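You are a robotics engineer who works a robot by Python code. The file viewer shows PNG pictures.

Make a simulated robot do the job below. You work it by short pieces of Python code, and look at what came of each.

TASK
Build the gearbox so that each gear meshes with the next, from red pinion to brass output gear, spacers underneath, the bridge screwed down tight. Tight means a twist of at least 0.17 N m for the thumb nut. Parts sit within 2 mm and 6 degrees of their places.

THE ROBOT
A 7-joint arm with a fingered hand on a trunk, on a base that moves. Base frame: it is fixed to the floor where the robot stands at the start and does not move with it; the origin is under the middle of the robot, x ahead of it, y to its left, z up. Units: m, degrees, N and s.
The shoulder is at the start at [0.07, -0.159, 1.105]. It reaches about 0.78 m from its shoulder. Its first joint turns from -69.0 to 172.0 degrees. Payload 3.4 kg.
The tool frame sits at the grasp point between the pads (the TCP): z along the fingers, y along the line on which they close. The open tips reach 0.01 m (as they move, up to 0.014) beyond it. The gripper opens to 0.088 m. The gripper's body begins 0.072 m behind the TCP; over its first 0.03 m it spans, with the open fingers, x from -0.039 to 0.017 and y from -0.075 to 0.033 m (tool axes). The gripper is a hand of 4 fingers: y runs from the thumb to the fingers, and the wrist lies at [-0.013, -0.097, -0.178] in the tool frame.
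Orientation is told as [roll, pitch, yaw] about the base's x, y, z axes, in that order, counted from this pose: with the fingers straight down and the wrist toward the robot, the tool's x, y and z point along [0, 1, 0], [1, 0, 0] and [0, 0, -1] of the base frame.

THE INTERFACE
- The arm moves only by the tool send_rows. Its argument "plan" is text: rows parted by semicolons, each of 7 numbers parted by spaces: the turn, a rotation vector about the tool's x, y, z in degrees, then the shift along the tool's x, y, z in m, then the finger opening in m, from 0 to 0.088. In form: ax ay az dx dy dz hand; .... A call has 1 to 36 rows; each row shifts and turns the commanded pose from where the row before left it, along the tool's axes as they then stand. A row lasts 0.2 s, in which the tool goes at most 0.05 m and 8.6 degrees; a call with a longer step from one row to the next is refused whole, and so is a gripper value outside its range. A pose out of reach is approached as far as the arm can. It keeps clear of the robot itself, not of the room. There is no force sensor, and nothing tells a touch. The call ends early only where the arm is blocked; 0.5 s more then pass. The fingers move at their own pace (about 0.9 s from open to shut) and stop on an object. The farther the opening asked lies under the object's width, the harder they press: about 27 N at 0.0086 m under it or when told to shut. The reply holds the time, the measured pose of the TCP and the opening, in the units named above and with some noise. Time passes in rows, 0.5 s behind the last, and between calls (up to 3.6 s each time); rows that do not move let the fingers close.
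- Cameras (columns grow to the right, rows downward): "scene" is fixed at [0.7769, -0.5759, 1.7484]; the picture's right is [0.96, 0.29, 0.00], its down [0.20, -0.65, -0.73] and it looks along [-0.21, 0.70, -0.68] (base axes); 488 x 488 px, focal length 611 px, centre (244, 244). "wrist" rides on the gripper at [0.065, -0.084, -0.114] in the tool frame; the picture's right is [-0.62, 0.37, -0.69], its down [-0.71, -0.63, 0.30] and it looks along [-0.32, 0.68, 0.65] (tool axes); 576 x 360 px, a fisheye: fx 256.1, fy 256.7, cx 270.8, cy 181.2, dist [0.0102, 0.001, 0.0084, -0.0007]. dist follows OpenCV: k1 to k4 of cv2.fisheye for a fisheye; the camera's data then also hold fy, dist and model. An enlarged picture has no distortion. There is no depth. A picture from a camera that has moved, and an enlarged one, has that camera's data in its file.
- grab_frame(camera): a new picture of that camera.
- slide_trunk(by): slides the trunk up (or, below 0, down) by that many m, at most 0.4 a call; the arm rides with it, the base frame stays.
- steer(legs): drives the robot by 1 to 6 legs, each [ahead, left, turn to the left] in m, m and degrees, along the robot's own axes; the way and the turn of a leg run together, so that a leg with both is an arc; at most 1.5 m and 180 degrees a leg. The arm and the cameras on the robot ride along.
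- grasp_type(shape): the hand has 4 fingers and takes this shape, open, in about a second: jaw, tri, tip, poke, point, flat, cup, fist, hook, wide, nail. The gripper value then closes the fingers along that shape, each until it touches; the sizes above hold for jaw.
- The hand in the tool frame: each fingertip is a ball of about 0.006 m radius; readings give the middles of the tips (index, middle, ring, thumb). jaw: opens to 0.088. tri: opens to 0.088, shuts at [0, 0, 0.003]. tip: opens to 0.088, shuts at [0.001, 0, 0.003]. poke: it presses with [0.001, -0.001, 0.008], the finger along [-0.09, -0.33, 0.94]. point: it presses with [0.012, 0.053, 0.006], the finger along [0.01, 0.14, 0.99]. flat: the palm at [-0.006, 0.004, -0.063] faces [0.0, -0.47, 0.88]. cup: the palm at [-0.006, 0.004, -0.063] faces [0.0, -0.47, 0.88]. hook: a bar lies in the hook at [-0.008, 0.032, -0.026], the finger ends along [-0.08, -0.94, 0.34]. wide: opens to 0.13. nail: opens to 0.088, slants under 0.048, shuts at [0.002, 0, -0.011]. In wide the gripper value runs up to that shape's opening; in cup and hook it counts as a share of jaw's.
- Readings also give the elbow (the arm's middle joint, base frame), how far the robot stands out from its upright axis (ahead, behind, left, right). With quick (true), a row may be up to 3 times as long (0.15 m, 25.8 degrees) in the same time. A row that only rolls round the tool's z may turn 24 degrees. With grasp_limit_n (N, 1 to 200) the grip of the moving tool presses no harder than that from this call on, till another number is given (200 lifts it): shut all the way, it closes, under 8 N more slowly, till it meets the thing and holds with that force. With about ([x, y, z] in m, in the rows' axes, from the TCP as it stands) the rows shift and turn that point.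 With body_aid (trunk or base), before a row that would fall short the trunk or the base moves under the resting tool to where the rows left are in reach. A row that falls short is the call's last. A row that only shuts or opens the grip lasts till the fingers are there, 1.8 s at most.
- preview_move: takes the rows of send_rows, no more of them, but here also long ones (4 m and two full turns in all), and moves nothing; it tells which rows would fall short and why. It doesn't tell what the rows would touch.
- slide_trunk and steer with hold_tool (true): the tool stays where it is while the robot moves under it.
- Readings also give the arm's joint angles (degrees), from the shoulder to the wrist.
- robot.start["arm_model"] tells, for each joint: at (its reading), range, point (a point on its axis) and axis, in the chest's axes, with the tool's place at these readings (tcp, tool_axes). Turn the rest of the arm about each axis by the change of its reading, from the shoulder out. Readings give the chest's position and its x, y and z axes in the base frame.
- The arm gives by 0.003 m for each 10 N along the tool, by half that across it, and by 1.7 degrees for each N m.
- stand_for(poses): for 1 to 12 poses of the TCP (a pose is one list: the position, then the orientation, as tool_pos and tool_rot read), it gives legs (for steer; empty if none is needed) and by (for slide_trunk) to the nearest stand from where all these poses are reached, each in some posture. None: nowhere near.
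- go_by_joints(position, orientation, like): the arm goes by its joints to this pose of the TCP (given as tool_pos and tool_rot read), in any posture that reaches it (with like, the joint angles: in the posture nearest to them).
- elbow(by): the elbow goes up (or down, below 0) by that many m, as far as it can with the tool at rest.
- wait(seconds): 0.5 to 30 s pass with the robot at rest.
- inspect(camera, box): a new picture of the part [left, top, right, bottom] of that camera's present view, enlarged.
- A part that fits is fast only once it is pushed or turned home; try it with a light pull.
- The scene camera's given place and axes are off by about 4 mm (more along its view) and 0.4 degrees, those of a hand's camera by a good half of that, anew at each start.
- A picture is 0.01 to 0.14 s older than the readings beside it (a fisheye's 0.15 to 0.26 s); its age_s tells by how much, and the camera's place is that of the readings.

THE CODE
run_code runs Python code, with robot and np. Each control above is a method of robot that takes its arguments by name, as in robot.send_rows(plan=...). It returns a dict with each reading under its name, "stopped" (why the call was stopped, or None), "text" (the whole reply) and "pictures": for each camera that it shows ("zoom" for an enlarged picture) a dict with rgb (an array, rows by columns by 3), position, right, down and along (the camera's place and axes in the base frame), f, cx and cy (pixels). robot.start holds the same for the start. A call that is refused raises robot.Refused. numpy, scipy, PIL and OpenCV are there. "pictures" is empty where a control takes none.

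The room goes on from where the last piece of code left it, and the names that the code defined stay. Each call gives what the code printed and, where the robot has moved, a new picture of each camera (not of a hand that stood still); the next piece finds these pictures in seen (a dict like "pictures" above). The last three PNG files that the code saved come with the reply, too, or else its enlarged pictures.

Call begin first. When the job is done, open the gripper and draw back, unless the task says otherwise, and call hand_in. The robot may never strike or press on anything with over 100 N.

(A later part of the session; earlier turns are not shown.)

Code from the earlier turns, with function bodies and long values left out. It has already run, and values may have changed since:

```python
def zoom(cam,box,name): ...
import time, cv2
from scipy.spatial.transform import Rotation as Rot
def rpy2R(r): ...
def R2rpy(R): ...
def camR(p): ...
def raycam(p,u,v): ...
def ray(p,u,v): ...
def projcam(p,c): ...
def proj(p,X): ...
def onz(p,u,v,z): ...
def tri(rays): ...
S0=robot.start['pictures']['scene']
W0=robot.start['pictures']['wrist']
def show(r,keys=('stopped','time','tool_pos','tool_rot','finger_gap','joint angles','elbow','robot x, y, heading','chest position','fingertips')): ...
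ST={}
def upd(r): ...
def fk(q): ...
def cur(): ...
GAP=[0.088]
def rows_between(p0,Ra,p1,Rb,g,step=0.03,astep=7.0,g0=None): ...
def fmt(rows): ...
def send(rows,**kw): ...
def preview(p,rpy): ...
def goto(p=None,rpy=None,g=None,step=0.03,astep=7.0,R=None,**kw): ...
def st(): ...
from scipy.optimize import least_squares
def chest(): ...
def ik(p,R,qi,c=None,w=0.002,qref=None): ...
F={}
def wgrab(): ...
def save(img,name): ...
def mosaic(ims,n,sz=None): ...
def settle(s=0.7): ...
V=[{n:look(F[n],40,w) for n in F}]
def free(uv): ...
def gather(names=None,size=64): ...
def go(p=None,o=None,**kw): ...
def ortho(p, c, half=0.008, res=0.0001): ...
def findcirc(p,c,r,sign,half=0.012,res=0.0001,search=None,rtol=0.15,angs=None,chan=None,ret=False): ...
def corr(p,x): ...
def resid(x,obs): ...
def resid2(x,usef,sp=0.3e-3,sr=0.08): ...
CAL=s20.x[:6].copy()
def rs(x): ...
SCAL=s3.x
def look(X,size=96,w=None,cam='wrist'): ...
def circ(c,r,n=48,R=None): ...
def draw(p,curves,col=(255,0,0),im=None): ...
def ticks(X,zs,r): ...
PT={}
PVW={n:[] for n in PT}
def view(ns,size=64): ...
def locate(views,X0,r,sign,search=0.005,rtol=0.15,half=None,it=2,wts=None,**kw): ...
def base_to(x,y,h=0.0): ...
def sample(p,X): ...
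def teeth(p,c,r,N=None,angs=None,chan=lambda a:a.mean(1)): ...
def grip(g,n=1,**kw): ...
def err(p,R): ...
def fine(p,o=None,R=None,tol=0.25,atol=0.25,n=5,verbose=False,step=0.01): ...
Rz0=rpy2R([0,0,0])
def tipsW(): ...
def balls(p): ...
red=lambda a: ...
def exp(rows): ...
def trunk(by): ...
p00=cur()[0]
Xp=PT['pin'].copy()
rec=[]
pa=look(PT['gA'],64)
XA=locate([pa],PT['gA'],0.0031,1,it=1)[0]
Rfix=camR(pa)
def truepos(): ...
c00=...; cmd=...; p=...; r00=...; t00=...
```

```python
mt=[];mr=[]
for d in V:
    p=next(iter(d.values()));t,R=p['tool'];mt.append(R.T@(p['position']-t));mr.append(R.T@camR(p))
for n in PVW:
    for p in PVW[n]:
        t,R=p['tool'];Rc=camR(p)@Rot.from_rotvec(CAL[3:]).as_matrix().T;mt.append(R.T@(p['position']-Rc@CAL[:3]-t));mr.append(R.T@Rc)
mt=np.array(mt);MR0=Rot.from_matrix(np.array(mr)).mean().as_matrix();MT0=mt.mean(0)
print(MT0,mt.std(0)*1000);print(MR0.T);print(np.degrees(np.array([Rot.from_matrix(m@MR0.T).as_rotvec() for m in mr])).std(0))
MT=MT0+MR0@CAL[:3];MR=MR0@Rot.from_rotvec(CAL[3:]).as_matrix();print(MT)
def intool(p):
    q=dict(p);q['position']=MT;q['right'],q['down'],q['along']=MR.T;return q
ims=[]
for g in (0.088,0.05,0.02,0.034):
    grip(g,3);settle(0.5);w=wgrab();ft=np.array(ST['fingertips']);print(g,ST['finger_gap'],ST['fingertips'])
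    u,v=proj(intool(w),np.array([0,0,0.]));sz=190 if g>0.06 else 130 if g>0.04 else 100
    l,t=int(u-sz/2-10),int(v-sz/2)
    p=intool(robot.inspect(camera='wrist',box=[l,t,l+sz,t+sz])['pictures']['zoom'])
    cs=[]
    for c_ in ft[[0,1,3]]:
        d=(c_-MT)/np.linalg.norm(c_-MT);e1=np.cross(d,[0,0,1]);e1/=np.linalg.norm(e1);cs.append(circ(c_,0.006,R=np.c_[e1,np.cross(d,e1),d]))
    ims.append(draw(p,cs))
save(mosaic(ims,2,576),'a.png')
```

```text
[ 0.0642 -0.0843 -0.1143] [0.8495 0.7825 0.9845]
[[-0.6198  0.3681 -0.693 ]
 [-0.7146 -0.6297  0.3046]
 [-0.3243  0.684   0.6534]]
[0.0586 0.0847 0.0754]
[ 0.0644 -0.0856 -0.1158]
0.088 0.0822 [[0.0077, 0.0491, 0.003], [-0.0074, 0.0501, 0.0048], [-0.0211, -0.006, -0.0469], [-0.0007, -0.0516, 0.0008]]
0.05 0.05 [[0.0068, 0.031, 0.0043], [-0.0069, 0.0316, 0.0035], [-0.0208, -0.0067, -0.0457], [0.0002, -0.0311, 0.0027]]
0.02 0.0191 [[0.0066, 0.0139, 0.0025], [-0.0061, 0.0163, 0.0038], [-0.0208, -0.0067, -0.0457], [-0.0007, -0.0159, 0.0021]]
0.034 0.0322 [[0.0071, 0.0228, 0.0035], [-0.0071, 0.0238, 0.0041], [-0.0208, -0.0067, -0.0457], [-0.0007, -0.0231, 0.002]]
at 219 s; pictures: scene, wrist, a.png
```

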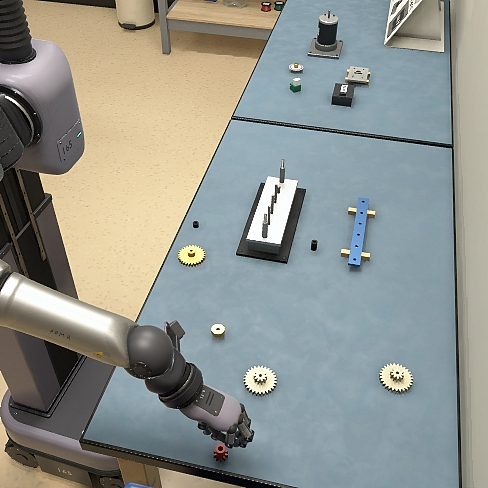

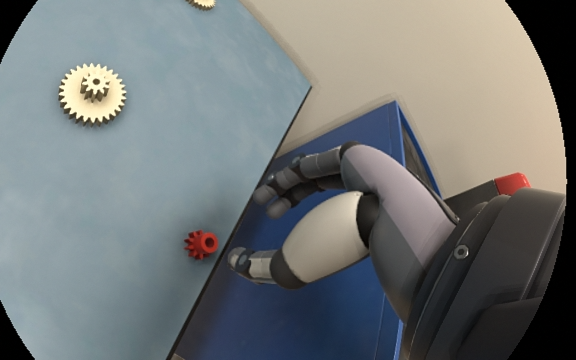

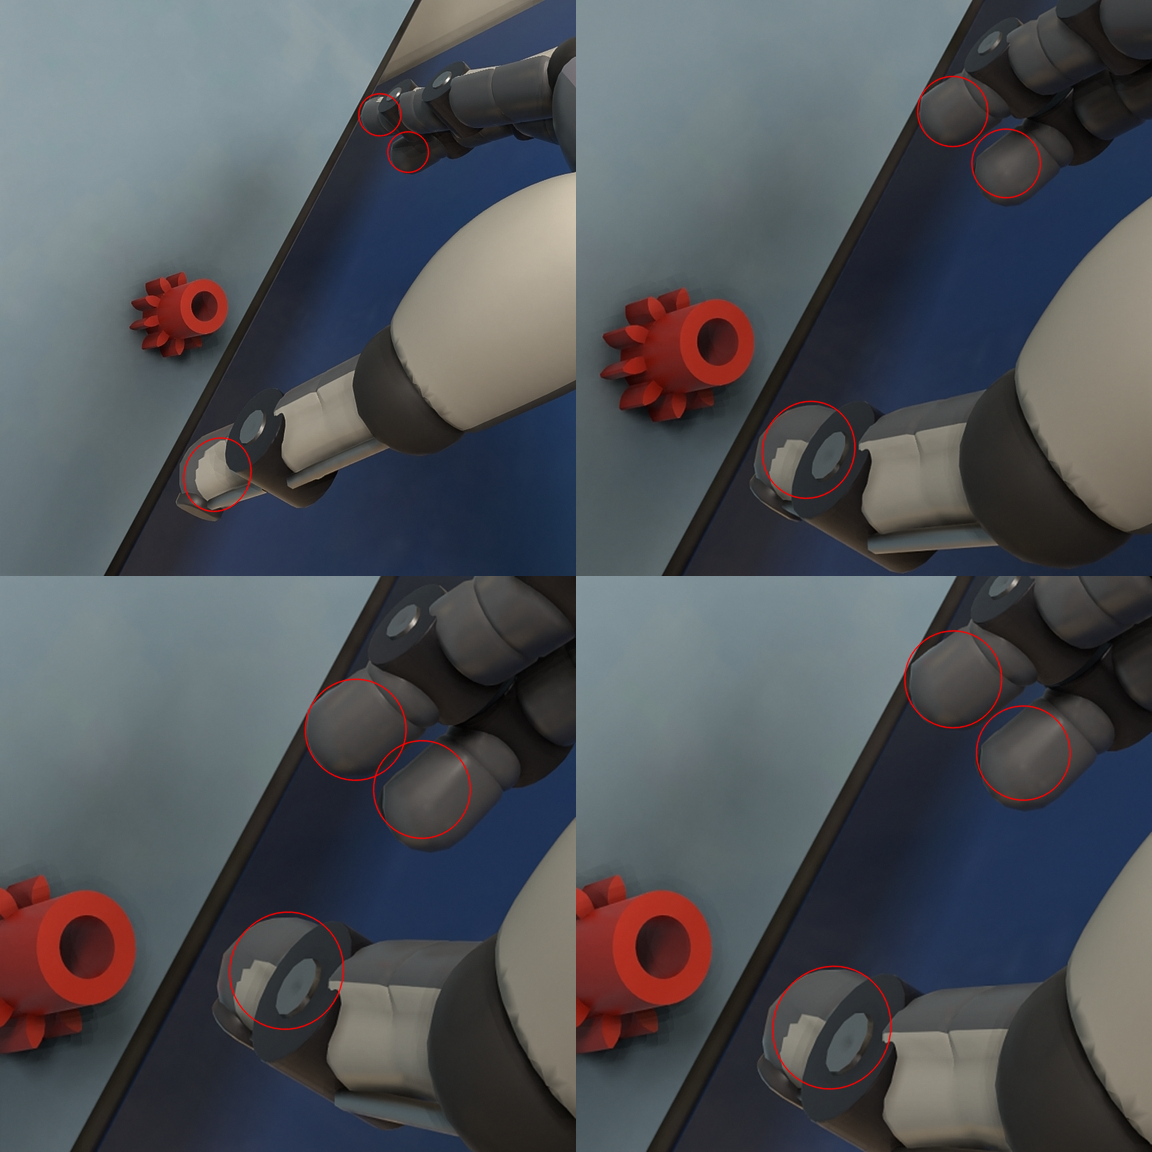

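```python
CMD=[*cur()];RES=[]
def meas(): return np.array(ST['tool_pos'],float),rpy2R(ST['tool_rot'])
def cur(): return CMD[0].copy(),CMD[1].copy()
def note_res():
    p,R=meas();RES.append(np.r_[p-CMD[0],Rot.from_matrix(R@CMD[1].T).as_rotvec()])
def send(rows,**kw):
    r=None
    for i in range(0,len(rows),36):
        ch=[[float('%.6f'%x) for x in row] for row in rows[i:i+36]]
        r=upd(robot.send_rows(plan=fmt(ch),**kw));GAP[0]=ch[-1][6]
        for row in ch:
            CMD[0]=CMD[0]+CMD[1]@np.array(row[3:6]);CMD[1]=CMD[1]@Rot.from_rotvec(np.radians(row[:3])).as_matrix()
        if r['stopped'] or 'out of reach' in r['text']:
            print('STOPPED',r['text']);resync();break
        if np.abs(np.array(ch)[:,:6]).sum()>0: note_res()
    return r
def resync():
    CMD[0],CMD[1]=meas();RES.clear();RES.append(np.zeros(6))
def rebase(last=12,verbose=True):
    m=np.mean(RES[-last:],0);CMD[0]=CMD[0]+m[:3];CMD[1]=Rot.from_rotvec(m[3:]).as_matrix()@CMD[1]
    for i in range(len(RES)): RES[i]=RES[i]-m
    if verbose: print('rebase',len(RES),(m[:3]*1000).round(2),np.degrees(m[3:]).round(2),'sd',(np.std(RES[-last:],0)[:3]*1000).round(2),np.degrees(np.std(RES[-last:],0)[3:]).round(2))
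def lag():
    p,R=meas();return ((p-CMD[0])*1000).round(1),np.degrees(Rot.from_matrix(R@CMD[1].T).as_rotvec()).round(1)
def atpose(p,t,R):
    q=dict(p);q['position']=t+R@MT;q['right'],q['down'],q['along']=(R@MR).T;return q
W0m={k:v for k,v in W0.items() if k!='rgb'}
def wl(X,size=96):
    # wrist zoom on world point X, camera placed by the commanded pose
    u,v=proj(atpose(W0m,*cur()),np.array(X,float))
    l=int(round(np.clip(u-size/2,0,576-size)));t=int(round(np.clip(v-size/2,0,360-size)))
    p=robot.inspect(camera='wrist',box=[l,t,l+size,t+size])['pictures']['zoom']
    q=atpose(p,*cur());q['tool']=cur();q['raw']=corr(p,CAL)
    return q
SC0=corr({k:v for k,v in S0.items() if k!='rgb'},SCAL)
def sl(X,size=70):
    u,v=proj(SC0,np.array(X,float))
    l=int(round(np.clip(u-size/2,0,488-size)));t=int(round(np.clip(v-size/2,0,488-size)))
    return corr(robot.inspect(camera='scene',box=[l,t,l+size,t+size])['pictures']['zoom'],SCAL)
def shake(n=3):
    # small turns and shifts in free air, to average the readings
    p,R=cur()
    for i in range(n):
        go(p+[0,0,0.004],R=Rot.from_euler('z',3*(-1)**i,degrees=True).as_matrix()@R);go(p,R=R)
resync();shake(4);rebase()
def toolxy(X): t,R=cur();return R.T@(np.array(X)-t)
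GC=np.array([0.0004,0.001,0])
PT['pin']=np.array([0.6121,-0.1347,0.8693])
for z in (0.91,0.89):
    go([*(PT['pin']-Rz0@GC)[:2],z],[0,0,0],step=0.008);settle(0.5)
    p=wl(PT['pin'],80);X,e,rr,sc,vis=locate([p],PT['pin'],0.0042,1,rtol=0.03,search=0.008);print(z,X,sc,toolxy(X)*1000,lag())
    assert sc[0]>0.6
    PT['pin']=(PT['pin']+X)/2
save(p,'a.png')
```

```text
rebase 9 [-0.6  -0.64 -0.04] [ 0.02  0.11 -0.02] sd [0.5  0.69 0.54] [0.15 0.07 0.11]
0.91 [ 0.6127 -0.1345  0.8693] [0.78] [ 0.6317  1.5548 40.7   ] (array([-0.6,  0. , -0.7]), array([-0.1, -0. , -0. ]))
0.89 [ 0.6123 -0.1349  0.8693] [0.75] [ 0.0872  0.9413 20.699 ] (array([-0.5,  0.2, -0.5]), array([-0.1, -0. ,  0.1]))
at 228 s; pictures: scene, wrist, a.png
```

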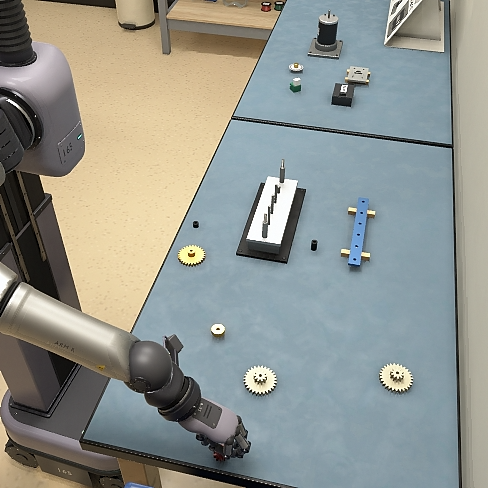

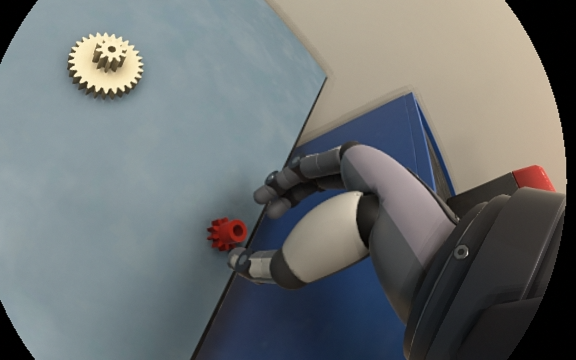

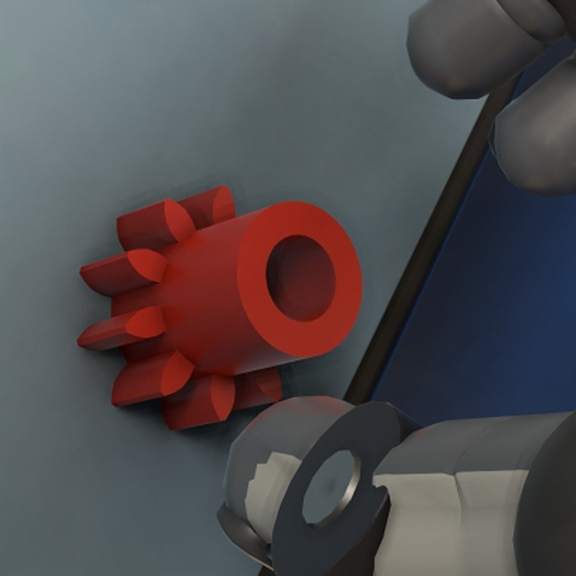

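```python
go([*(PT['pin']-Rz0@GC)[:2],0.8675],[0,0,0],step=0.005);settle(0.5)
p=wl(PT['pin'],80);X,e,rr,sc,vis=locate([p],PT['pin'],0.0042,1,rtol=0.03,search=0.006);print(X,sc,toolxy(X)*1000,lag())
assert sc[0]>0.5 and np.linalg.norm(toolxy(X)[:2]-GC[:2])<0.002
r=grip(0.022,2,grasp_limit_n=7);r=grip(0.0,3,grasp_limit_n=7);settle(0.5);print(r['text'])
p1=wl(PT['pin'],80);X,e,rr,sc,vis=locate([p1],PT['pin'],0.0042,1,rtol=0.03,search=0.006);print(X,sc,toolxy(X)*1000,lag())
save(mosaic([p,p1],2),'a.png')
```

```text
[ 0.6123 -0.1345  0.8693] [0.69] [ 0.6479  0.9137 -1.801 ] (array([ 0.2, -0.7,  0.1]), array([-0.1, -0. ,  0.1]))
time: 232.4
tool_pos: [0.6114, -0.1359, 0.8678]
tool_rot: [-0.1, 0.0, 0.1]
finger_gap: 0.008
shape: tri
fingertips: [[0.0064, 0.0093, 0.0039], [-0.0069, 0.0069, 0.0014], [-0.0214, -0.0064, -0.0523], [0.0002, -0.0119, 0.0023]]
joint angles: [101.4, 67.2, 46.6, 78.4, -86.4, -22.5, 12.3]
elbow: [0.2596, -0.1413, 1.1922]
joints allow a turn about the tool's z of: [0.0, 0.0]
trunk travel left (down, up): [-0.809, 0.031]
robot x, y, heading: [0.0624, 0.2671, -0.5]
stands out: [0.593, 0.241, 0.265, 0.483]
chest position: [0.0658, 0.2664, 1.186]
chest axes: [[0.9999, -0.0102, -0.0005], [0.0102, 0.9999, 0.0018], [0.0005, -0.0018, 1.0]]
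[ 0.6116 -0.1349  0.8693] [0.66] [ 0.213   0.2989 -1.801 ] (array([ 0.2, -0.8,  0.3]), array([-0.1, -0. ,  0.1]))
at 233 s; pictures: scene, wrist, a.png
```

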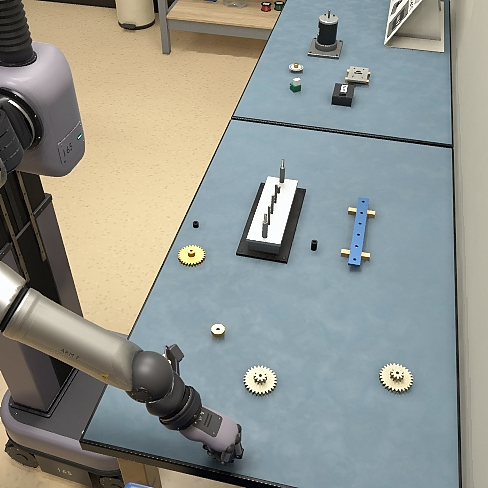

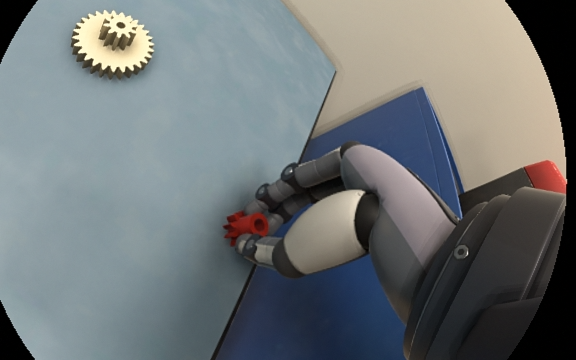

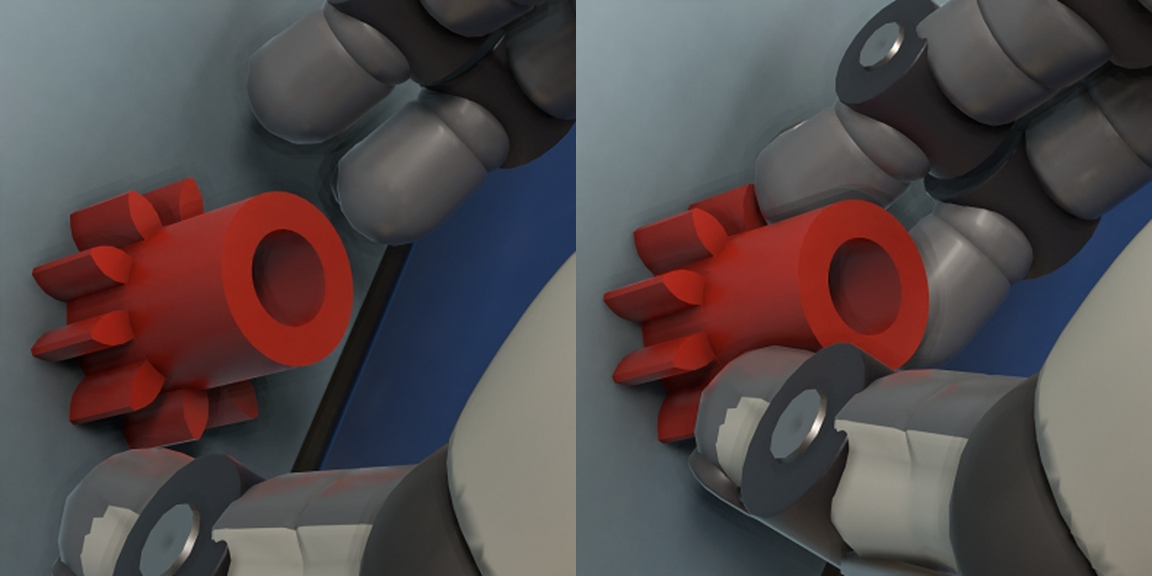

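```python
p_,R_=cur();go(p_+[0,0,0.012],R=R_,step=0.003);go(p_+[0,0.03,0.06],R=R_,step=0.012);settle(0.5)
inv=lambda a:np.tan(a)-a
def gearpoly(N,m=0.002,j=0.0004,ra=None,rf=None):
    rp=m*N/2;rb=rp*np.cos(np.radians(20));ra=ra or rp+m;rf=rf or rp-1.25*m
    rs=np.linspace(rf,ra,10);psi=(np.pi*m/2-j)/(2*rp)+inv(np.radians(20))-inv(np.arccos(np.clip(rb/rs,0,1)))
    P=[]
    for k in range(N):
        a=2*np.pi*k/N
        for r,t in list(zip(rs,a-psi))+list(zip(rs[::-1],a+psi[::-1]))+[(rf,a+np.pi/N)]: P.append((r*np.cos(t),r*np.sin(t)))
    return np.array(P)
def cpoly(r,n=72): t=np.arange(n)*2*np.pi/n;return np.c_[r*np.cos(t),r*np.sin(t)]
def resample(P,ds):
    Q=np.vstack([P,P[:1]]);L=np.r_[0,np.cumsum(np.linalg.norm(np.diff(Q,axis=0),axis=1))];s_=np.arange(ds/2,L[-1],ds)
    f=lambda s:np.c_[np.interp(s%L[-1],L,Q[:,0]),np.interp(s%L[-1],L,Q[:,1])]
    t=f(s_+5e-5)-f(s_-5e-5);return f(s_),t/np.linalg.norm(t,axis=1)[:,None]
class Part:
    def __init__(s,prisms,hole,col,ds=0.0004):
        s.prisms=prisms;s.hole=hole;s.col=col;s.H=max(p[2] for p in prisms);X=[];Tn=[];s.masks=[]
        for poly,z0,z1,ph in prisms:
            c,si=np.cos(ph),np.sin(ph);poly=poly@np.array([[c,si],[-si,c]])
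            pts,tn=resample(poly,ds)
            for z in ([z0,z1] if z0==0 or np.linalg.norm(poly,axis=1).max()>0.0115 and len(poly)==72 else [z1]):
                X.append(np.c_[pts,np.full(len(pts),z)]);Tn.append(np.c_[tn,0*tn[:,0]])
            M=np.zeros((1401,1401),np.uint8);cv2.fillPoly(M,[np.round((poly/5e-5+700)*8).astype(np.int32)],1,8,3);cv2.circle(M,(700,700),int(hole/5e-5),0,-1)
            s.masks.append((cv2.erode(M,np.ones((3,3),np.uint8)),z0,z1))
        pts,tn=resample(cpoly(hole),ds/3);X.append(np.c_[pts,np.full(len(pts),s.H)]);Tn.append(np.c_[tn,0*tn[:,0]])
        s.X=np.vstack(X);s.T=np.vstack(Tn)
    def visible(s,c):
        d=c-s.X;d/=np.linalg.norm(d,axis=1)[:,None];v=np.ones(len(d),bool)
        for t in np.arange(0.0002,0.035,0.0002):
            Q=s.X+t*d;i=np.clip(np.round(Q[:,:2]/5e-5+700).astype(int),0,1400)
            for M,z0,z1 in s.masks: v&=~((M[i[:,1],i[:,0]]>0)&(Q[:,2]>z0)&(Q[:,2]<z1))
        return v
def fitpart(part,views,t,R,free=(0,1,2,3,4,5),ranges=(0.0012,0.0006,0.0003,0.0002),prior=(0.002,0.002,0.001,5,5,20),keep=None):
    # t,R: pose of the part's bottom centre (part z up); turns are about the middle of its height
    t0,Rs=np.array(t,float),R.copy();x=np.zeros(6);free=list(free);mid=np.array([0,0,part.H*0.7])
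    pr=np.r_[prior[:3],np.radians(prior[3:])]
    def pose(x):
        Rn=Rs@Rot.from_rotvec(x[3:]).as_matrix();return t0+Rs@x[:3]+Rs@mid-Rn@mid,Rn
    G=[]
    for p in views:
        im=cv2.GaussianBlur(np.log(p['rgb'].astype(np.float32)+12),(0,0),1.0);G.append((im,part.col(cv2.GaussianBlur(p['rgb'].astype(np.float32),(0,0),1.5)).astype(np.float32)))
    for rg in ranges:
        tt,RR=pose(x);data=[]
        for p,(im,cm) in zip(views,G):
            v=part.visible(RR.T@(p['position']-tt))
            if keep is not None: v&=keep(part.X@RR.T+tt)
            Xl=part.X[v];Xw=Xl@RR.T+tt;uv=proj(p,Xw);tn=proj(p,Xw+1e-4*part.T[v]@RR.T)-uv;tn/=np.linalg.norm(tn,axis=1)[:,None];nn=np.c_[-tn[:,1],tn[:,0]]
            sc=p['f']/np.mean((Xw-p['position'])@p['along']);k=max(2.5,rg*sc);s_=np.arange(-k-1,k+1.01,0.5)
            q=(uv[:,None]+s_[None,:,None]*nn[:,None]-0.5).astype(np.float32)
            pr_=cv2.remap(im,q[...,0],q[...,1],cv2.INTER_LINEAR);g=np.linalg.norm(pr_[:,2:]-pr_[:,:-2],axis=2);ss=s_[1:-1]
            g2=g*np.exp(-0.5*(ss/k)**2);j=np.clip(np.argmax(g2,1),1,len(ss)-2);ii=np.arange(len(j));gm=g[ii,j]
            off=ss[j]+0.25*np.clip((g[ii,j-1]-g[ii,j+1])/(g[ii,j-1]-2*gm+g[ii,j+1]-1e-9),-1,1)
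            e_=uv+off[:,None]*nn;ok=np.zeros(len(j))
            for sg in(-3,3):
                q=(e_+sg*nn-0.5).astype(np.float32);ok=np.maximum(ok,cv2.remap(cm,q[None,:,0],q[None,:,1],cv2.INTER_NEAREST)[0])
            H,W=cm.shape;ok=(ok>0)&(gm>0.025)&(gm>=g[ii,j-1])&(gm>=g[ii,j+1])&(uv[:,0]>5)&(uv[:,1]>5)&(uv[:,0]<W-5)&(uv[:,1]<H-5)
            data.append((p,Xl[ok],e_[ok],nn[ok],sc))
        def f(y):
            xx=x.copy();xx[free]=y;tt,RR=pose(xx)
            return np.r_[np.concatenate([np.sum((proj(p,Xl@RR.T+tt)-e_)*nn,1)/sc/max(rg/4,6e-5) for p,Xl,e_,nn,sc in data]),y/pr[free]]
        s_=least_squares(f,x[free],loss='cauchy',x_scale=pr[free]);x[free]=s_.x
    tt,RR=pose(x);ims=[]
    for p in views:
        im=np.ascontiguousarray(p['rgb']).copy();v=part.visible(RR.T@(p['position']-tt))
        for u in proj(p,part.X[v]@RR.T+tt)-0.5: cv2.circle(im,(int(round(u[0]*8)),int(round(u[1]*8))),6,(0,255,0),-1,cv2.LINE_AA,3)
        ims.append(im)
    return tt,RR,dict(n=len(s_.fun),inl=int(np.sum(np.abs(s_.fun)<1.5)),med=float(np.median(np.abs(s_.fun))*0.06)),ims
isred=lambda a:a[...,0]>1.6*a[...,1]
Rzz=lambda a:Rot.from_euler('z',a,degrees=True).as_matrix()
def desc(t,R): return 't=%s tilt=%s yaw=%.1f'%((t*1000).round(2),np.degrees(R[:2,2]).round(2),np.degrees(np.arctan2(R[1,0],R[0,0])))
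best=None
for ht in (0.006,0.007,0.008):
  for H in (0.019,0.020):
    pm=Part([(gearpoly(10),0,ht,0),(cpoly(0.0075),ht,H,0)],0.0042,isred)
    t,R,info,ims=fitpart(pm,[p],[0.6123,-0.1345,0.8693-H],Rzz(0),free=(0,1,2,5),prior=(0.002,0.002,0.003,5,5,20));print(ht,H,desc(t,R),info)
    if best is None or info['inl']>best[0]: best=(info['inl'],ims[0])
save(best[1],'a.png')
```

```text
0.006 0.019 t=[ 610.29 -133.04  852.89] tilt=[0. 0.] yaw=-0.2 {'n': 413, 'inl': 375, 'med': 0.020227472566252905}
0.006 0.02 t=[ 610.27 -133.02  851.92] tilt=[0. 0.] yaw=-0.9 {'n': 327, 'inl': 311, 'med': 0.0173456809450876}
0.007 0.019 t=[ 610.15 -132.93  853.09] tilt=[0. 0.] yaw=0.1 {'n': 334, 'inl': 318, 'med': 0.0229551451404574}
0.007 0.02 t=[ 610.28 -133.03  851.91] tilt=[0. 0.] yaw=-0.3 {'n': 423, 'inl': 390, 'med': 0.02473623991179892}
0.008 0.019 t=[ 610.15 -132.93  853.09] tilt=[0. 0.] yaw=-1.1 {'n': 328, 'inl': 311, 'med': 0.02058104124985319}
0.008 0.02 t=[ 610.01 -132.83  852.26] tilt=[0. 0.] yaw=0.6 {'n': 331, 'inl': 307, 'med': 0.02639757145047678}
at 236 s; pictures: scene, wrist, a.png
```

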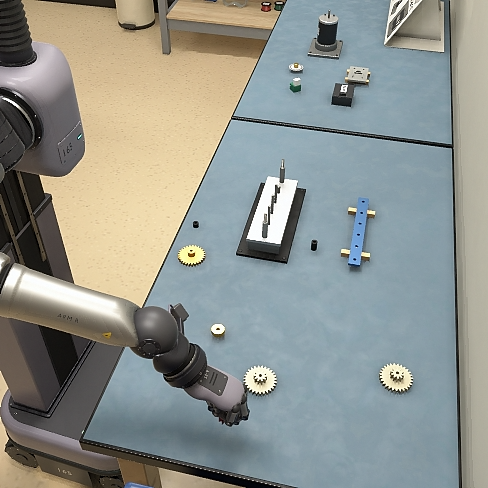

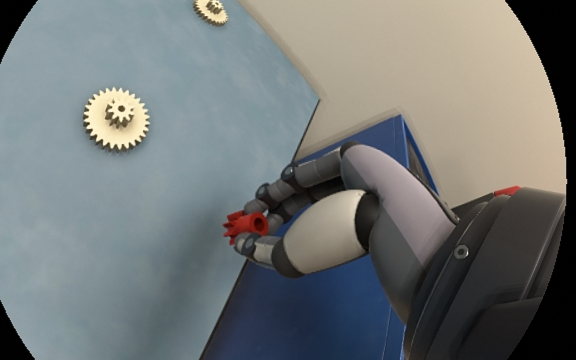

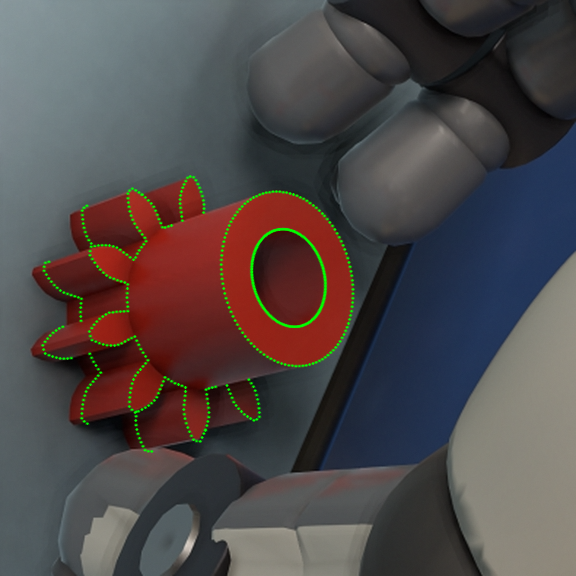

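```python
ptab=p
for ht,H in ((0.008,0.021),(0.0085,0.0215),(0.0075,0.0205),(0.008,0.0213),(0.008,0.0207)):
    pm=Part([(gearpoly(10),0,ht,0),(cpoly(0.0075),ht,H,0)],0.0042,isred)
    t,R,info,ims=fitpart(pm,[ptab],[0.6103,-0.133,0.8719-H],Rzz(0),free=(0,1,2,5),prior=(0.002,0.002,0.003,5,5,20));print(ht,H,desc(t,R),info)
pinM=Part([(gearpoly(10),0,0.008,0),(cpoly(0.0075),0.008,0.021,0)],0.0042,isred)
t,R,info,ims=fitpart(pinM,[ptab],[0.6103,-0.133,0.851],Rzz(0));print(desc(t,R),info)
t1,R1,info,ims1=fitpart(pinM,[p1],t+[-0.0006,-0.0004,0],Rzz(3));print(desc(t1,R1),info)
def tohand(t,R,tool=None):
    a,B=tool or cur();return B.T@(t-a),B.T@R
def fromhand(h):
    a,B=cur();return a+B@h[0],B@h[1]
HP=tohand(t1,R1,p1['tool'])
t2,R2=fromhand(HP);p2=wl(t2+[0,0,0.012],80);t2,R2,info,ims2=fitpart(pinM,[p2],t2,R2);HP=tohand(t2,R2);print(desc(t2,R2),info,HP[0]*1000,ST['fingertips'])
save(mosaic(ims+ims1+ims2,3,500),'a.png')
```

```text
0.008 0.021 t=[ 610.2  -132.97  851.01] tilt=[0. 0.] yaw=-0.2 {'n': 430, 'inl': 402, 'med': 0.024258338381045377}
0.0085 0.0215 t=[ 610.17 -132.94  850.56] tilt=[0. 0.] yaw=-0.3 {'n': 415, 'inl': 371, 'med': 0.026830617605471913}
0.0075 0.0205 t=[ 610.26 -133.01  851.44] tilt=[0. 0.] yaw=-0.3 {'n': 423, 'inl': 391, 'med': 0.023358534141731144}
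0.008 0.0213 t=[ 610.57 -133.25  850.24] tilt=[0. 0.] yaw=-0.5 {'n': 388, 'inl': 355, 'med': 0.022690535881278517}
0.008 0.0207 t=[ 609.69 -132.58  851.97] tilt=[0. 0.] yaw=-0.2 {'n': 381, 'inl': 339, 'med': 0.03615086460356189}
t=[ 610.17 -132.78  851.09] tilt=[-0.07 -0.41] yaw=0.1 {'n': 421, 'inl': 392, 'med': 0.020095007918057167}
t=[ 608.76 -132.71  851.74] tilt=[ 0.78 -0.79] yaw=7.5 {'n': 326, 'inl': 298, 'med': 0.022647490009195376}
t=[ 609.32 -102.4   911.34] tilt=[ 0.62 -1.1 ] yaw=4.4 {'n': 338, 'inl': 313, 'med': 0.02209623545099579} [ 2.7382 -2.033  16.158 ] [[0.0078, 0.0098, 0.0041], [-0.0066, 0.0061, 0.0018], [-0.0216, -0.0048, -0.0531], [0.0008, -0.0119, 0.002]]
at 236 s; pictures: a.png
```

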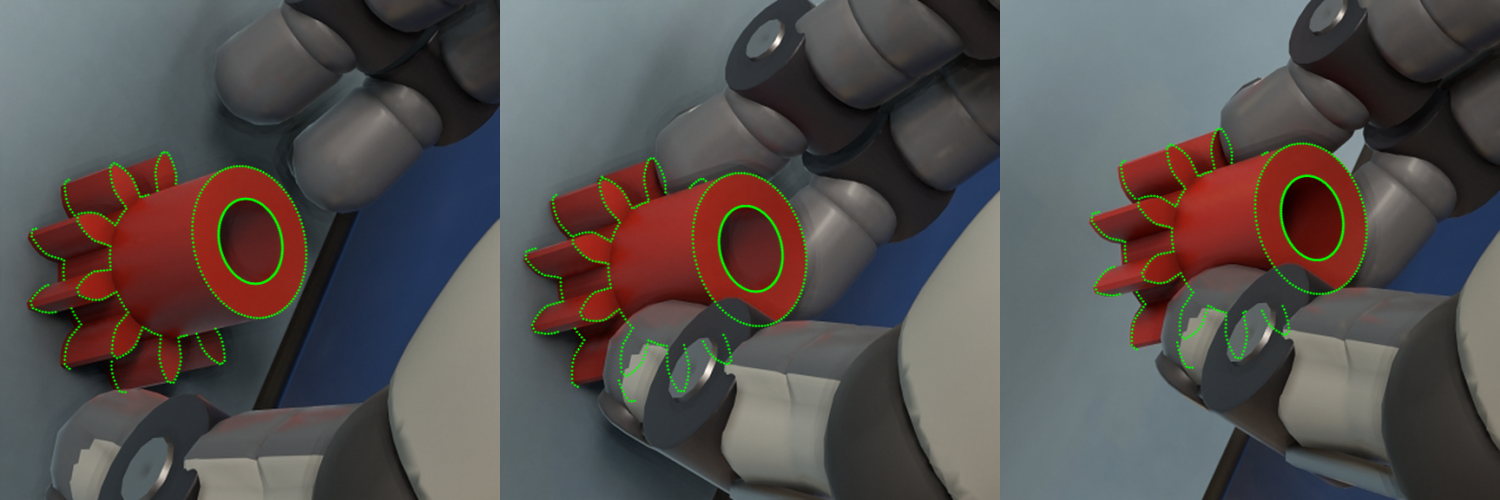

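```python
go([0.60,0.12,1.03],[0,0,0],step=0.02)
def base_to(x,y,h=0.0):
    bx,by,bh=ST['robot x, y, heading'];c,s_=np.cos(np.radians(bh)),np.sin(np.radians(bh));dx,dy=x-bx,y-by
    r=upd(robot.steer(legs=[[c*dx+s_*dy,-s_*dx+c*dy,(h-bh) if abs(h-bh)>2 else 0]]))
    if r['stopped'] or 'bump' in r['text']: print(r['text'])
    settle(1.0);resync();print('base',ST['robot x, y, heading'],ST['tool_pos'],ST['tool_rot'])
base_to(0.0,0.54)
shake(3);rebase()
go([0.545,0.487,1.02],[0,0,25],step=0.015);settle();sa=sl(cur()[0]+[0,0,0.02],82);Ta=cur();st()
go([0.545,0.487,1.02],[0,0,-20],step=0.015);settle();sb=sl(cur()[0]+[0,0,0.02],82);Tb=cur();st()
save(mosaic([sa,sb],2,732),'a.png')
```

```text
base [0.0011, 0.543, -0.8] [0.5384, 0.3936, 1.0296] [-0.1, 0.0, 0.0]
rebase 7 [ 0.44  0.66 -0.16] [ 0.08  0.17 -0.03] sd [0.81 0.42 0.77] [0.08 0.1  0.16]
{'time': 249.2, 'tool_pos': [0.5442, 0.4879, 1.0188], 'tool_rot': [-0.2, 0.2, 25.1], 'finger_gap': 0.0079, 'joint angles': [116.2, 40.8, 59.6, 105.2, -100.6, -44.0, 45.6], 'elbow': [0.2795, 0.2178, 1.2742], 'robot x, y, heading': [0.0011, 0.543, -0.8], 'chest position': [0.0054, 0.5431, 1.1866]}
{'time': 251.7, 'tool_pos': [0.5447, 0.4869, 1.0196], 'tool_rot': [0.0, 0.0, -19.9], 'finger_gap': 0.0079, 'joint angles': [117.7, 28.7, 59.4, 104.4, -109.0, -70.4, 98.6], 'elbow': [0.3033, 0.267, 1.2912], 'robot x, y, heading': [0.0011, 0.543, -0.8], 'chest position': [0.0049, 0.5432, 1.1862]}
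at 252 s; pictures: scene, wrist, a.png
```

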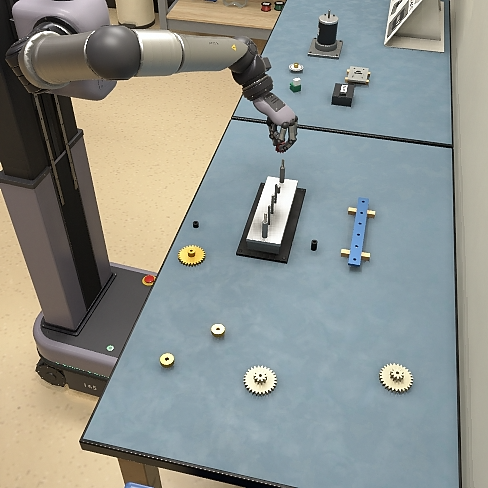

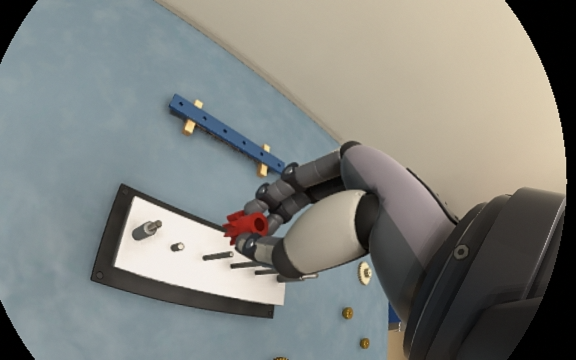

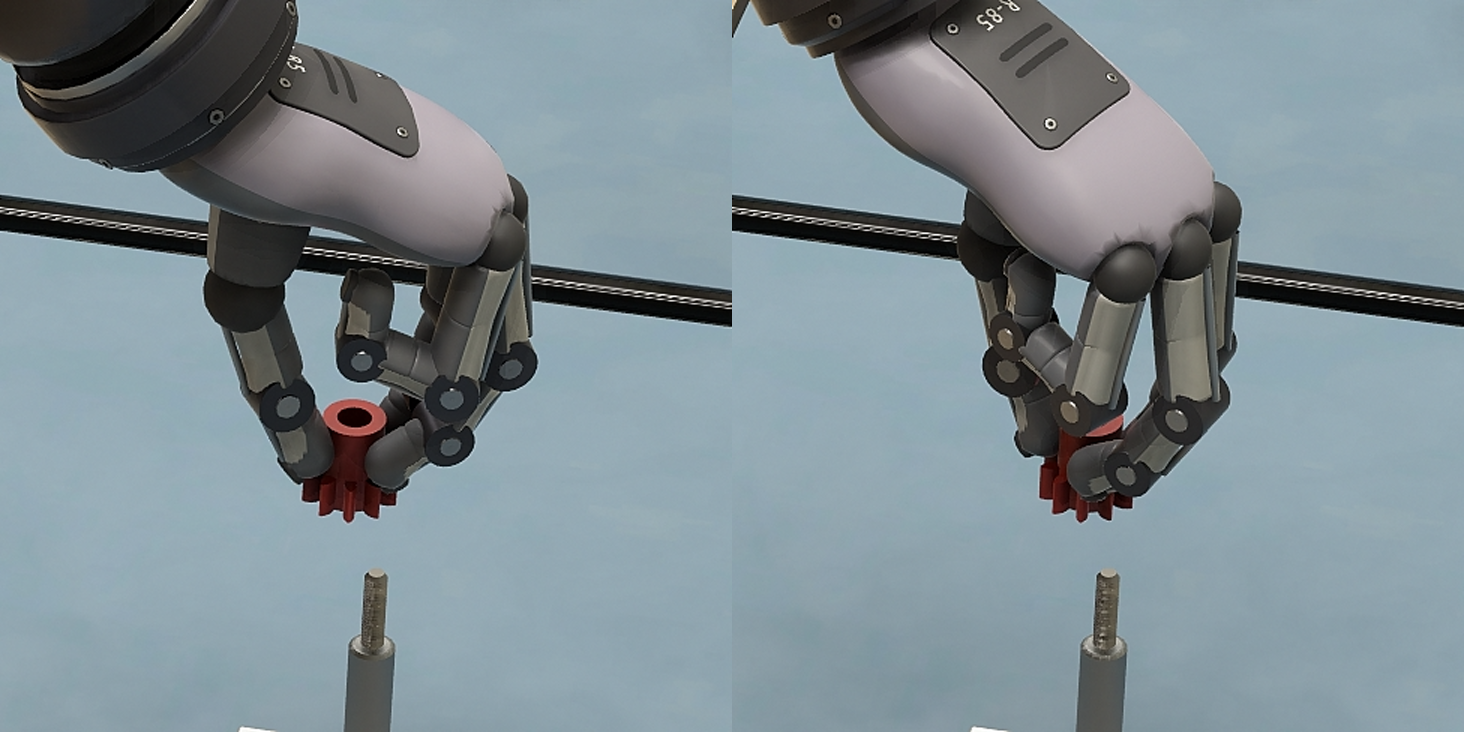

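```python
k=488/732
def rayT(p,Tl,u,v):
    o,d=ray(p,u,v);return Tl[1].T@(o-Tl[0]),Tl[1].T@d
for n,ua,ub in [('ringPIP',(452,399),(337,411)),('ringDIP',(361,360),(274,338)),('midPIP',(510,368),(444,421)),('midDIP',(449,445),(394,476)),('thumbIP',(287,407),(276,371))]:
    print(n,tri([rayT(sa,Ta,ua[0]*k,ua[1]*k),rayT(sb,Tb,ub[0]*k,ub[1]*k)]))
RAD={'pf':(.00203,-1),'pn':(.00203,-1),'m':(.00288,-1),'s1':(.00185,-1),'s2':(.00185,-1),'s3':(.00185,-1)}
handpoly2=np.array([[245,200],[290,160],[345,138],[440,190],[576,180],[576,360],[400,360],[345,265],[290,280],[232,255],[222,225]],np.float32)
def gbpose(feats,verbose=True,size=64,search=0.003):
    # true tool pose from the tops of shafts and posts; returns (t,R), pictures
    obs=[];ims=[];t0,R0_=cur()
    for n in feats:
        uv=proj(atpose(W0m,t0,R0_),F[n])
        if not(8<uv[0]<568 and 8<uv[1]<352): continue
        p=wl(F[n],size);X,rr,sc,vis=findcirc(p,F[n],RAD[n][0],RAD[n][1],half=RAD[n][0]+search+0.002,res=0.00005,rtol=0.06,search=search)
        ims.append(vis)
        if sc>0.45: obs.append((n,p,proj(p,X),sc))
        elif verbose: print('weak',n,round(sc,2))
    def f(x):
        t,R=t0+x[:3],Rot.from_rotvec(x[3:]).as_matrix()@R0_;o=[]
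        for n,p,uv,sc in obs:
            q=atpose(p,t,R);o+=list((proj(q,F[n])-uv)/p['f']*((F[n]-q['position'])@q['along'])/0.0001)
        return np.r_[o,x[:3]/0.0008,np.degrees(x[3:])/0.12]
    s_=least_squares(f,np.zeros(6),loss='soft_l1',f_scale=2,x_scale=1e-3);x=s_.x
    if verbose: print('pose',[o[0] for o in obs],(x[:3]*1000).round(2),np.degrees(x[3:]).round(2),'res',(s_.fun[:-6]*0.1).round(2))
    return (t0+x[:3],Rot.from_rotvec(x[3:]).as_matrix()@R0_),ims
def inhand(part,size=80,**kw):
    global HP
    t,R=fromhand(HP);p=wl(t+R[:,2]*part.H*0.5,size);t,R,info,ims=fitpart(part,[p],t,R,**kw);HP=tohand(t,R)
    return info,ims[0]
def place_pose(pos,yaw,HPx=None):
    # tool pose that has the part upright with its bottom centre at pos, hand's yaw about as given
    h=HPx or HP;R=rpy2R([0,0,yaw]);a=R@h[1][:,2];ax=np.cross(a,[0,0,1]);R=Rot.from_rotvec(ax/np.linalg.norm(ax)*np.arcsin(np.linalg.norm(ax))).as_matrix()@R
    return np.array(pos)-R@h[0],R
info,im=inhand(pinM);print(HP[0]*1000,desc(*fromhand(HP)),info)
t,R=place_pose([*F['m'][:2],0.98],25);go(t,R=R,step=0.015)
t,R=place_pose([*F['m'][:2],0.945],25);go(t,R=R,step=0.008);settle()
Tt,ims=gbpose(['pf','m','s1','s2'])
info,im=inhand(pinM);tp,Rp=Tt[0]+Tt[1]@HP[0],Tt[1]@HP[1];print('wrist:',desc(tp,Rp),info,HP[0]*1000)
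ps=sl(tp+[0,0,0.0],70);ts,Rs,info,ims2=fitpart(pinM,[ps],tp,Rp,free=(0,1,2),prior=(0.001,0.001,0.001,1,1,1));print('scene:',desc(ts,Rs),info)
for n in ('pf','s1','s2'): print(n,((findcirc(ps,F[n],RAD[n][0],-1,half=0.006,search=0.002,rtol=0.1)[0]-F[n])*1000).round(2))
save(mosaic([im,ims2[0]],2,700),'a.png');save(mosaic(ims,4,200),'b.png')
```

```text
ringPIP (array([-0.0323,  0.0138, -0.0314]), [0.24, 0.24])
ringDIP (array([-0.0281, -0.007 , -0.0409]), [0.43, 0.43])
midPIP (array([-0.0142,  0.0316, -0.0262]), [0.33, 0.33])
midDIP (array([-0.0134,  0.0185, -0.0054]), [0.47, 0.47])
thumbIP (array([-0.0077, -0.0197, -0.016 ]), [0.27, 0.27])
[ 2.77   -2.4407 15.8701] t=[ 543.65  490.44 1004.13] tilt=[ 0.95 -1.82] yaw=-14.4 {'n': 341, 'inl': 314, 'med': 0.025268254382350825}
weak pf 0.43
pose ['m', 's1', 's2'] [-0.66  1.78 -0.32] [ 0.06  0.01 -0.07] res [-0.01 -0.02  0.04 -0.04 -0.05  0.05]
wrist: t=[543.86 488.29 944.66] tilt=[-0.01  0.39] yaw=30.9 {'n': 343, 'inl': 315, 'med': 0.032137145039234316} [ 2.6853 -2.5349 15.8817]
scene: t=[544.6  488.19 944.04] tilt=[-0.01  0.39] yaw=30.9 {'n': 352, 'inl': 155, 'med': 0.1082500941435599}
pf [ 0.   -1.85  0.  ]
s1 [-0.09 -0.29  0.  ]
s2 [-0.05 -0.2   0.  ]
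at 256 s; pictures: scene, wrist, a.png, b.png
```

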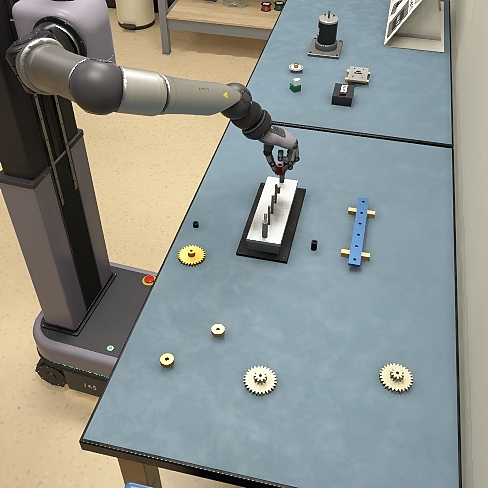

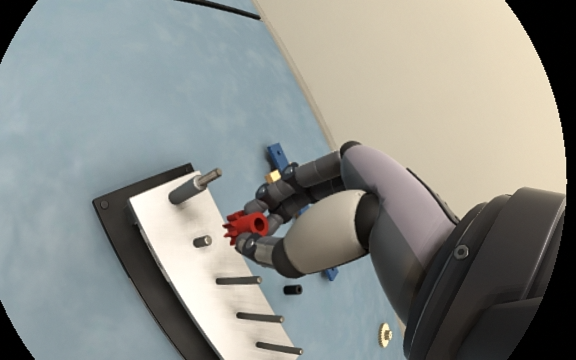

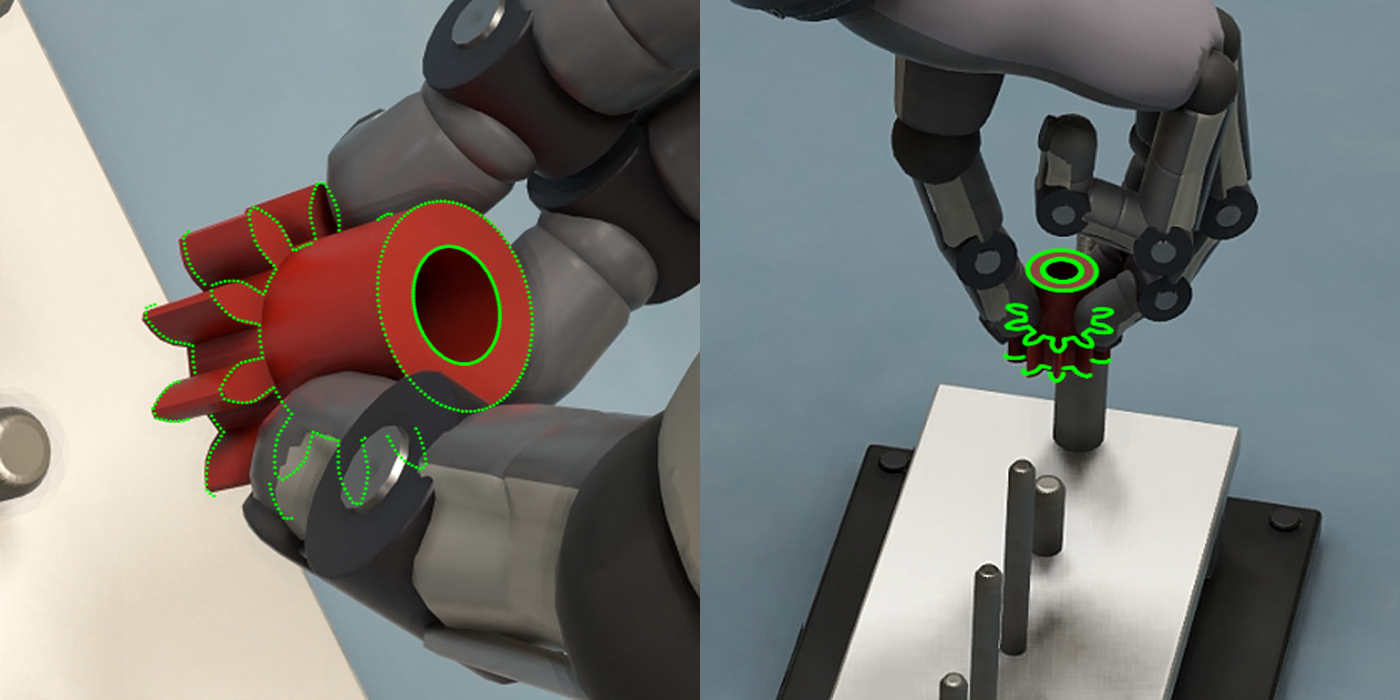

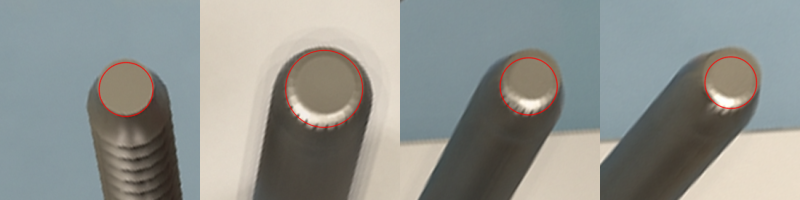

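```python
def scaled(part_args,hole,col,s_): return Part([(P*s_,a*s_,b*s_,ph) for P,a,b,ph in part_args],hole*s_,col)
pinM=scaled([(gearpoly(10),0,0.008,0),(cpoly(0.0075),0.008,0.021,0)],0.0042,isred,1.0055)
HP=(MT+(HP[0]-MT)*1.0055,HP[1])
LAST={}
def measure(part,feats,size=80,scene=False,verbose=False,**kw):
    settle(0.5);Tt,ims=gbpose(feats,verbose=verbose);info,im=inhand(part,size,**kw)
    tp,Rp=Tt[0]+Tt[1]@HP[0],Tt[1]@HP[1];LAST.update(T=Tt,ims=ims,im=im,tp=tp,Rp=Rp,info=info)
    return tp,Rp
def report(tgt):
    tp,Rp=LAST['tp'],LAST['Rp']
    print('off',((tp[:2]-tgt[:2])*1000).round(2),'z %.2f'%(tp[2]*1000),'tilt',np.degrees(Rp[:2,2]).round(2),'yaw %.1f'%np.degrees(np.arctan2(Rp[1,0],Rp[0,0])),'HP',(HP[0]*1000).round(2),'inl %d/%d'%(LAST['info']['inl'],LAST['info']['n']),'true-cmd',((LAST['T'][0]-CMD[0])*1000).round(2))
def correct(pos,gain=1.0,tiltgain=0.7,dyaw=0,step=0.004):
    tp,Rp=LAST['tp'],LAST['Rp'];t,R=cur();ax=np.cross(Rp[:,2],[0,0,1])*tiltgain
    if np.degrees(np.linalg.norm(ax))<0.25: ax=ax*0
    Q=Rzz(dyaw)@Rot.from_rotvec(ax).as_matrix();d=np.array(pos)-tp;d[:2]*=gain
    pc=t+R@HP[0];Rn=Q@R
    go(pc+d-Rn@HP[0],R=Rn,step=step,astep=4)
def servo(part,feats,pos,tol=0.3e-3,n=6,**kw):
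    pos=np.array(pos)
    for i in range(n):
        tp,Rp=measure(part,feats,**kw);report(pos)
        if np.linalg.norm(tp[:2]-pos[:2])<tol and abs(tp[2]-pos[2])<0.0008 and np.degrees(np.linalg.norm(Rp[:2,2]))<0.6: return True
        if i<n-1: correct(pos,1.0 if i==0 or np.linalg.norm(tp[:2]-pos[:2])>0.001 else 0.7)
    return False
def scenecheck(part,size=70,**kw):
    tp,Rp=LAST['tp'],LAST['Rp'];ps=sl(tp,size);ts,Rs,info,ims2=fitpart(part,[ps],tp,Rp,free=(0,1,2),prior=(0.001,0.001,0.001,1,1,1),**kw);print('scene-wrist',((ts-tp)*1000).round(2),info);return ps,ims2[0]
fe=['pf','m','s1']
servo(pinM,fe,[*F['m'][:2],0.920],tol=0.6e-3,n=3)
print(servo(pinM,fe,[*F['m'][:2],0.910]))
ps,im=scenecheck(pinM)
save(mosaic([LAST['im'],ps],2,700),'a.png');save(mosaic(LAST['ims'],3,200),'b.png')
```

```text
off [0.15 1.51] z 943.92 tilt [-0.09  0.13] yaw 31.3 HP [ 2.35 -1.91 16.74] inl 296/332 true-cmd [-0.54  1.66 -0.23]
off [ 0.45 -1.72] z 920.28 tilt [-0.01  0.32] yaw 31.1 HP [ 2.34 -2.01 16.68] inl 302/342 true-cmd [0. 0. 0.]
off [-0.29  0.15] z 919.98 tilt [0.48 0.09] yaw 37.3 HP [ 2.6  -2.2  16.69] inl 318/352 true-cmd [0. 0. 0.]
off [0.4  0.31] z 919.44 tilt [-0.62  1.37] yaw 34.0 HP [ 2.12 -1.83 17.14] inl 315/345 true-cmd [ 0.13  0.44 -0.11]
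off [-0.27  0.08] z 910.25 tilt [0.52 0.57] yaw 41.4 HP [ 2.65 -1.73 17.  ] inl 320/350 true-cmd [0. 0. 0.]
off [0.33 0.05] z 909.87 tilt [0.23 1.36] yaw 42.9 HP [ 2.5  -1.36 17.14] inl 332/373 true-cmd [0. 0. 0.]
off [0.07 0.84] z 909.46 tilt [ 0.16 -0.9 ] yaw 42.2 HP [ 3.25 -1.06 17.71] inl 294/326 true-cmd [0. 0. 0.]
off [-0.36  0.22] z 910.35 tilt [ 0.25 -0.16] yaw 41.5 HP [ 3.38 -1.4  17.34] inl 305/341 true-cmd [0. 0. 0.]
off [-0.09  0.09] z 910.00 tilt [ 0.19 -0.23] yaw 41.7 HP [ 3.4  -1.37 17.34] inl 303/335 true-cmd [0. 0. 0.]
True
scene-wrist [ -2.61  17.1  -13.22] {'n': 349, 'inl': 176, 'med': 0.08948825897127449}
at 266 s; pictures: scene, wrist, a.png, b.png
```

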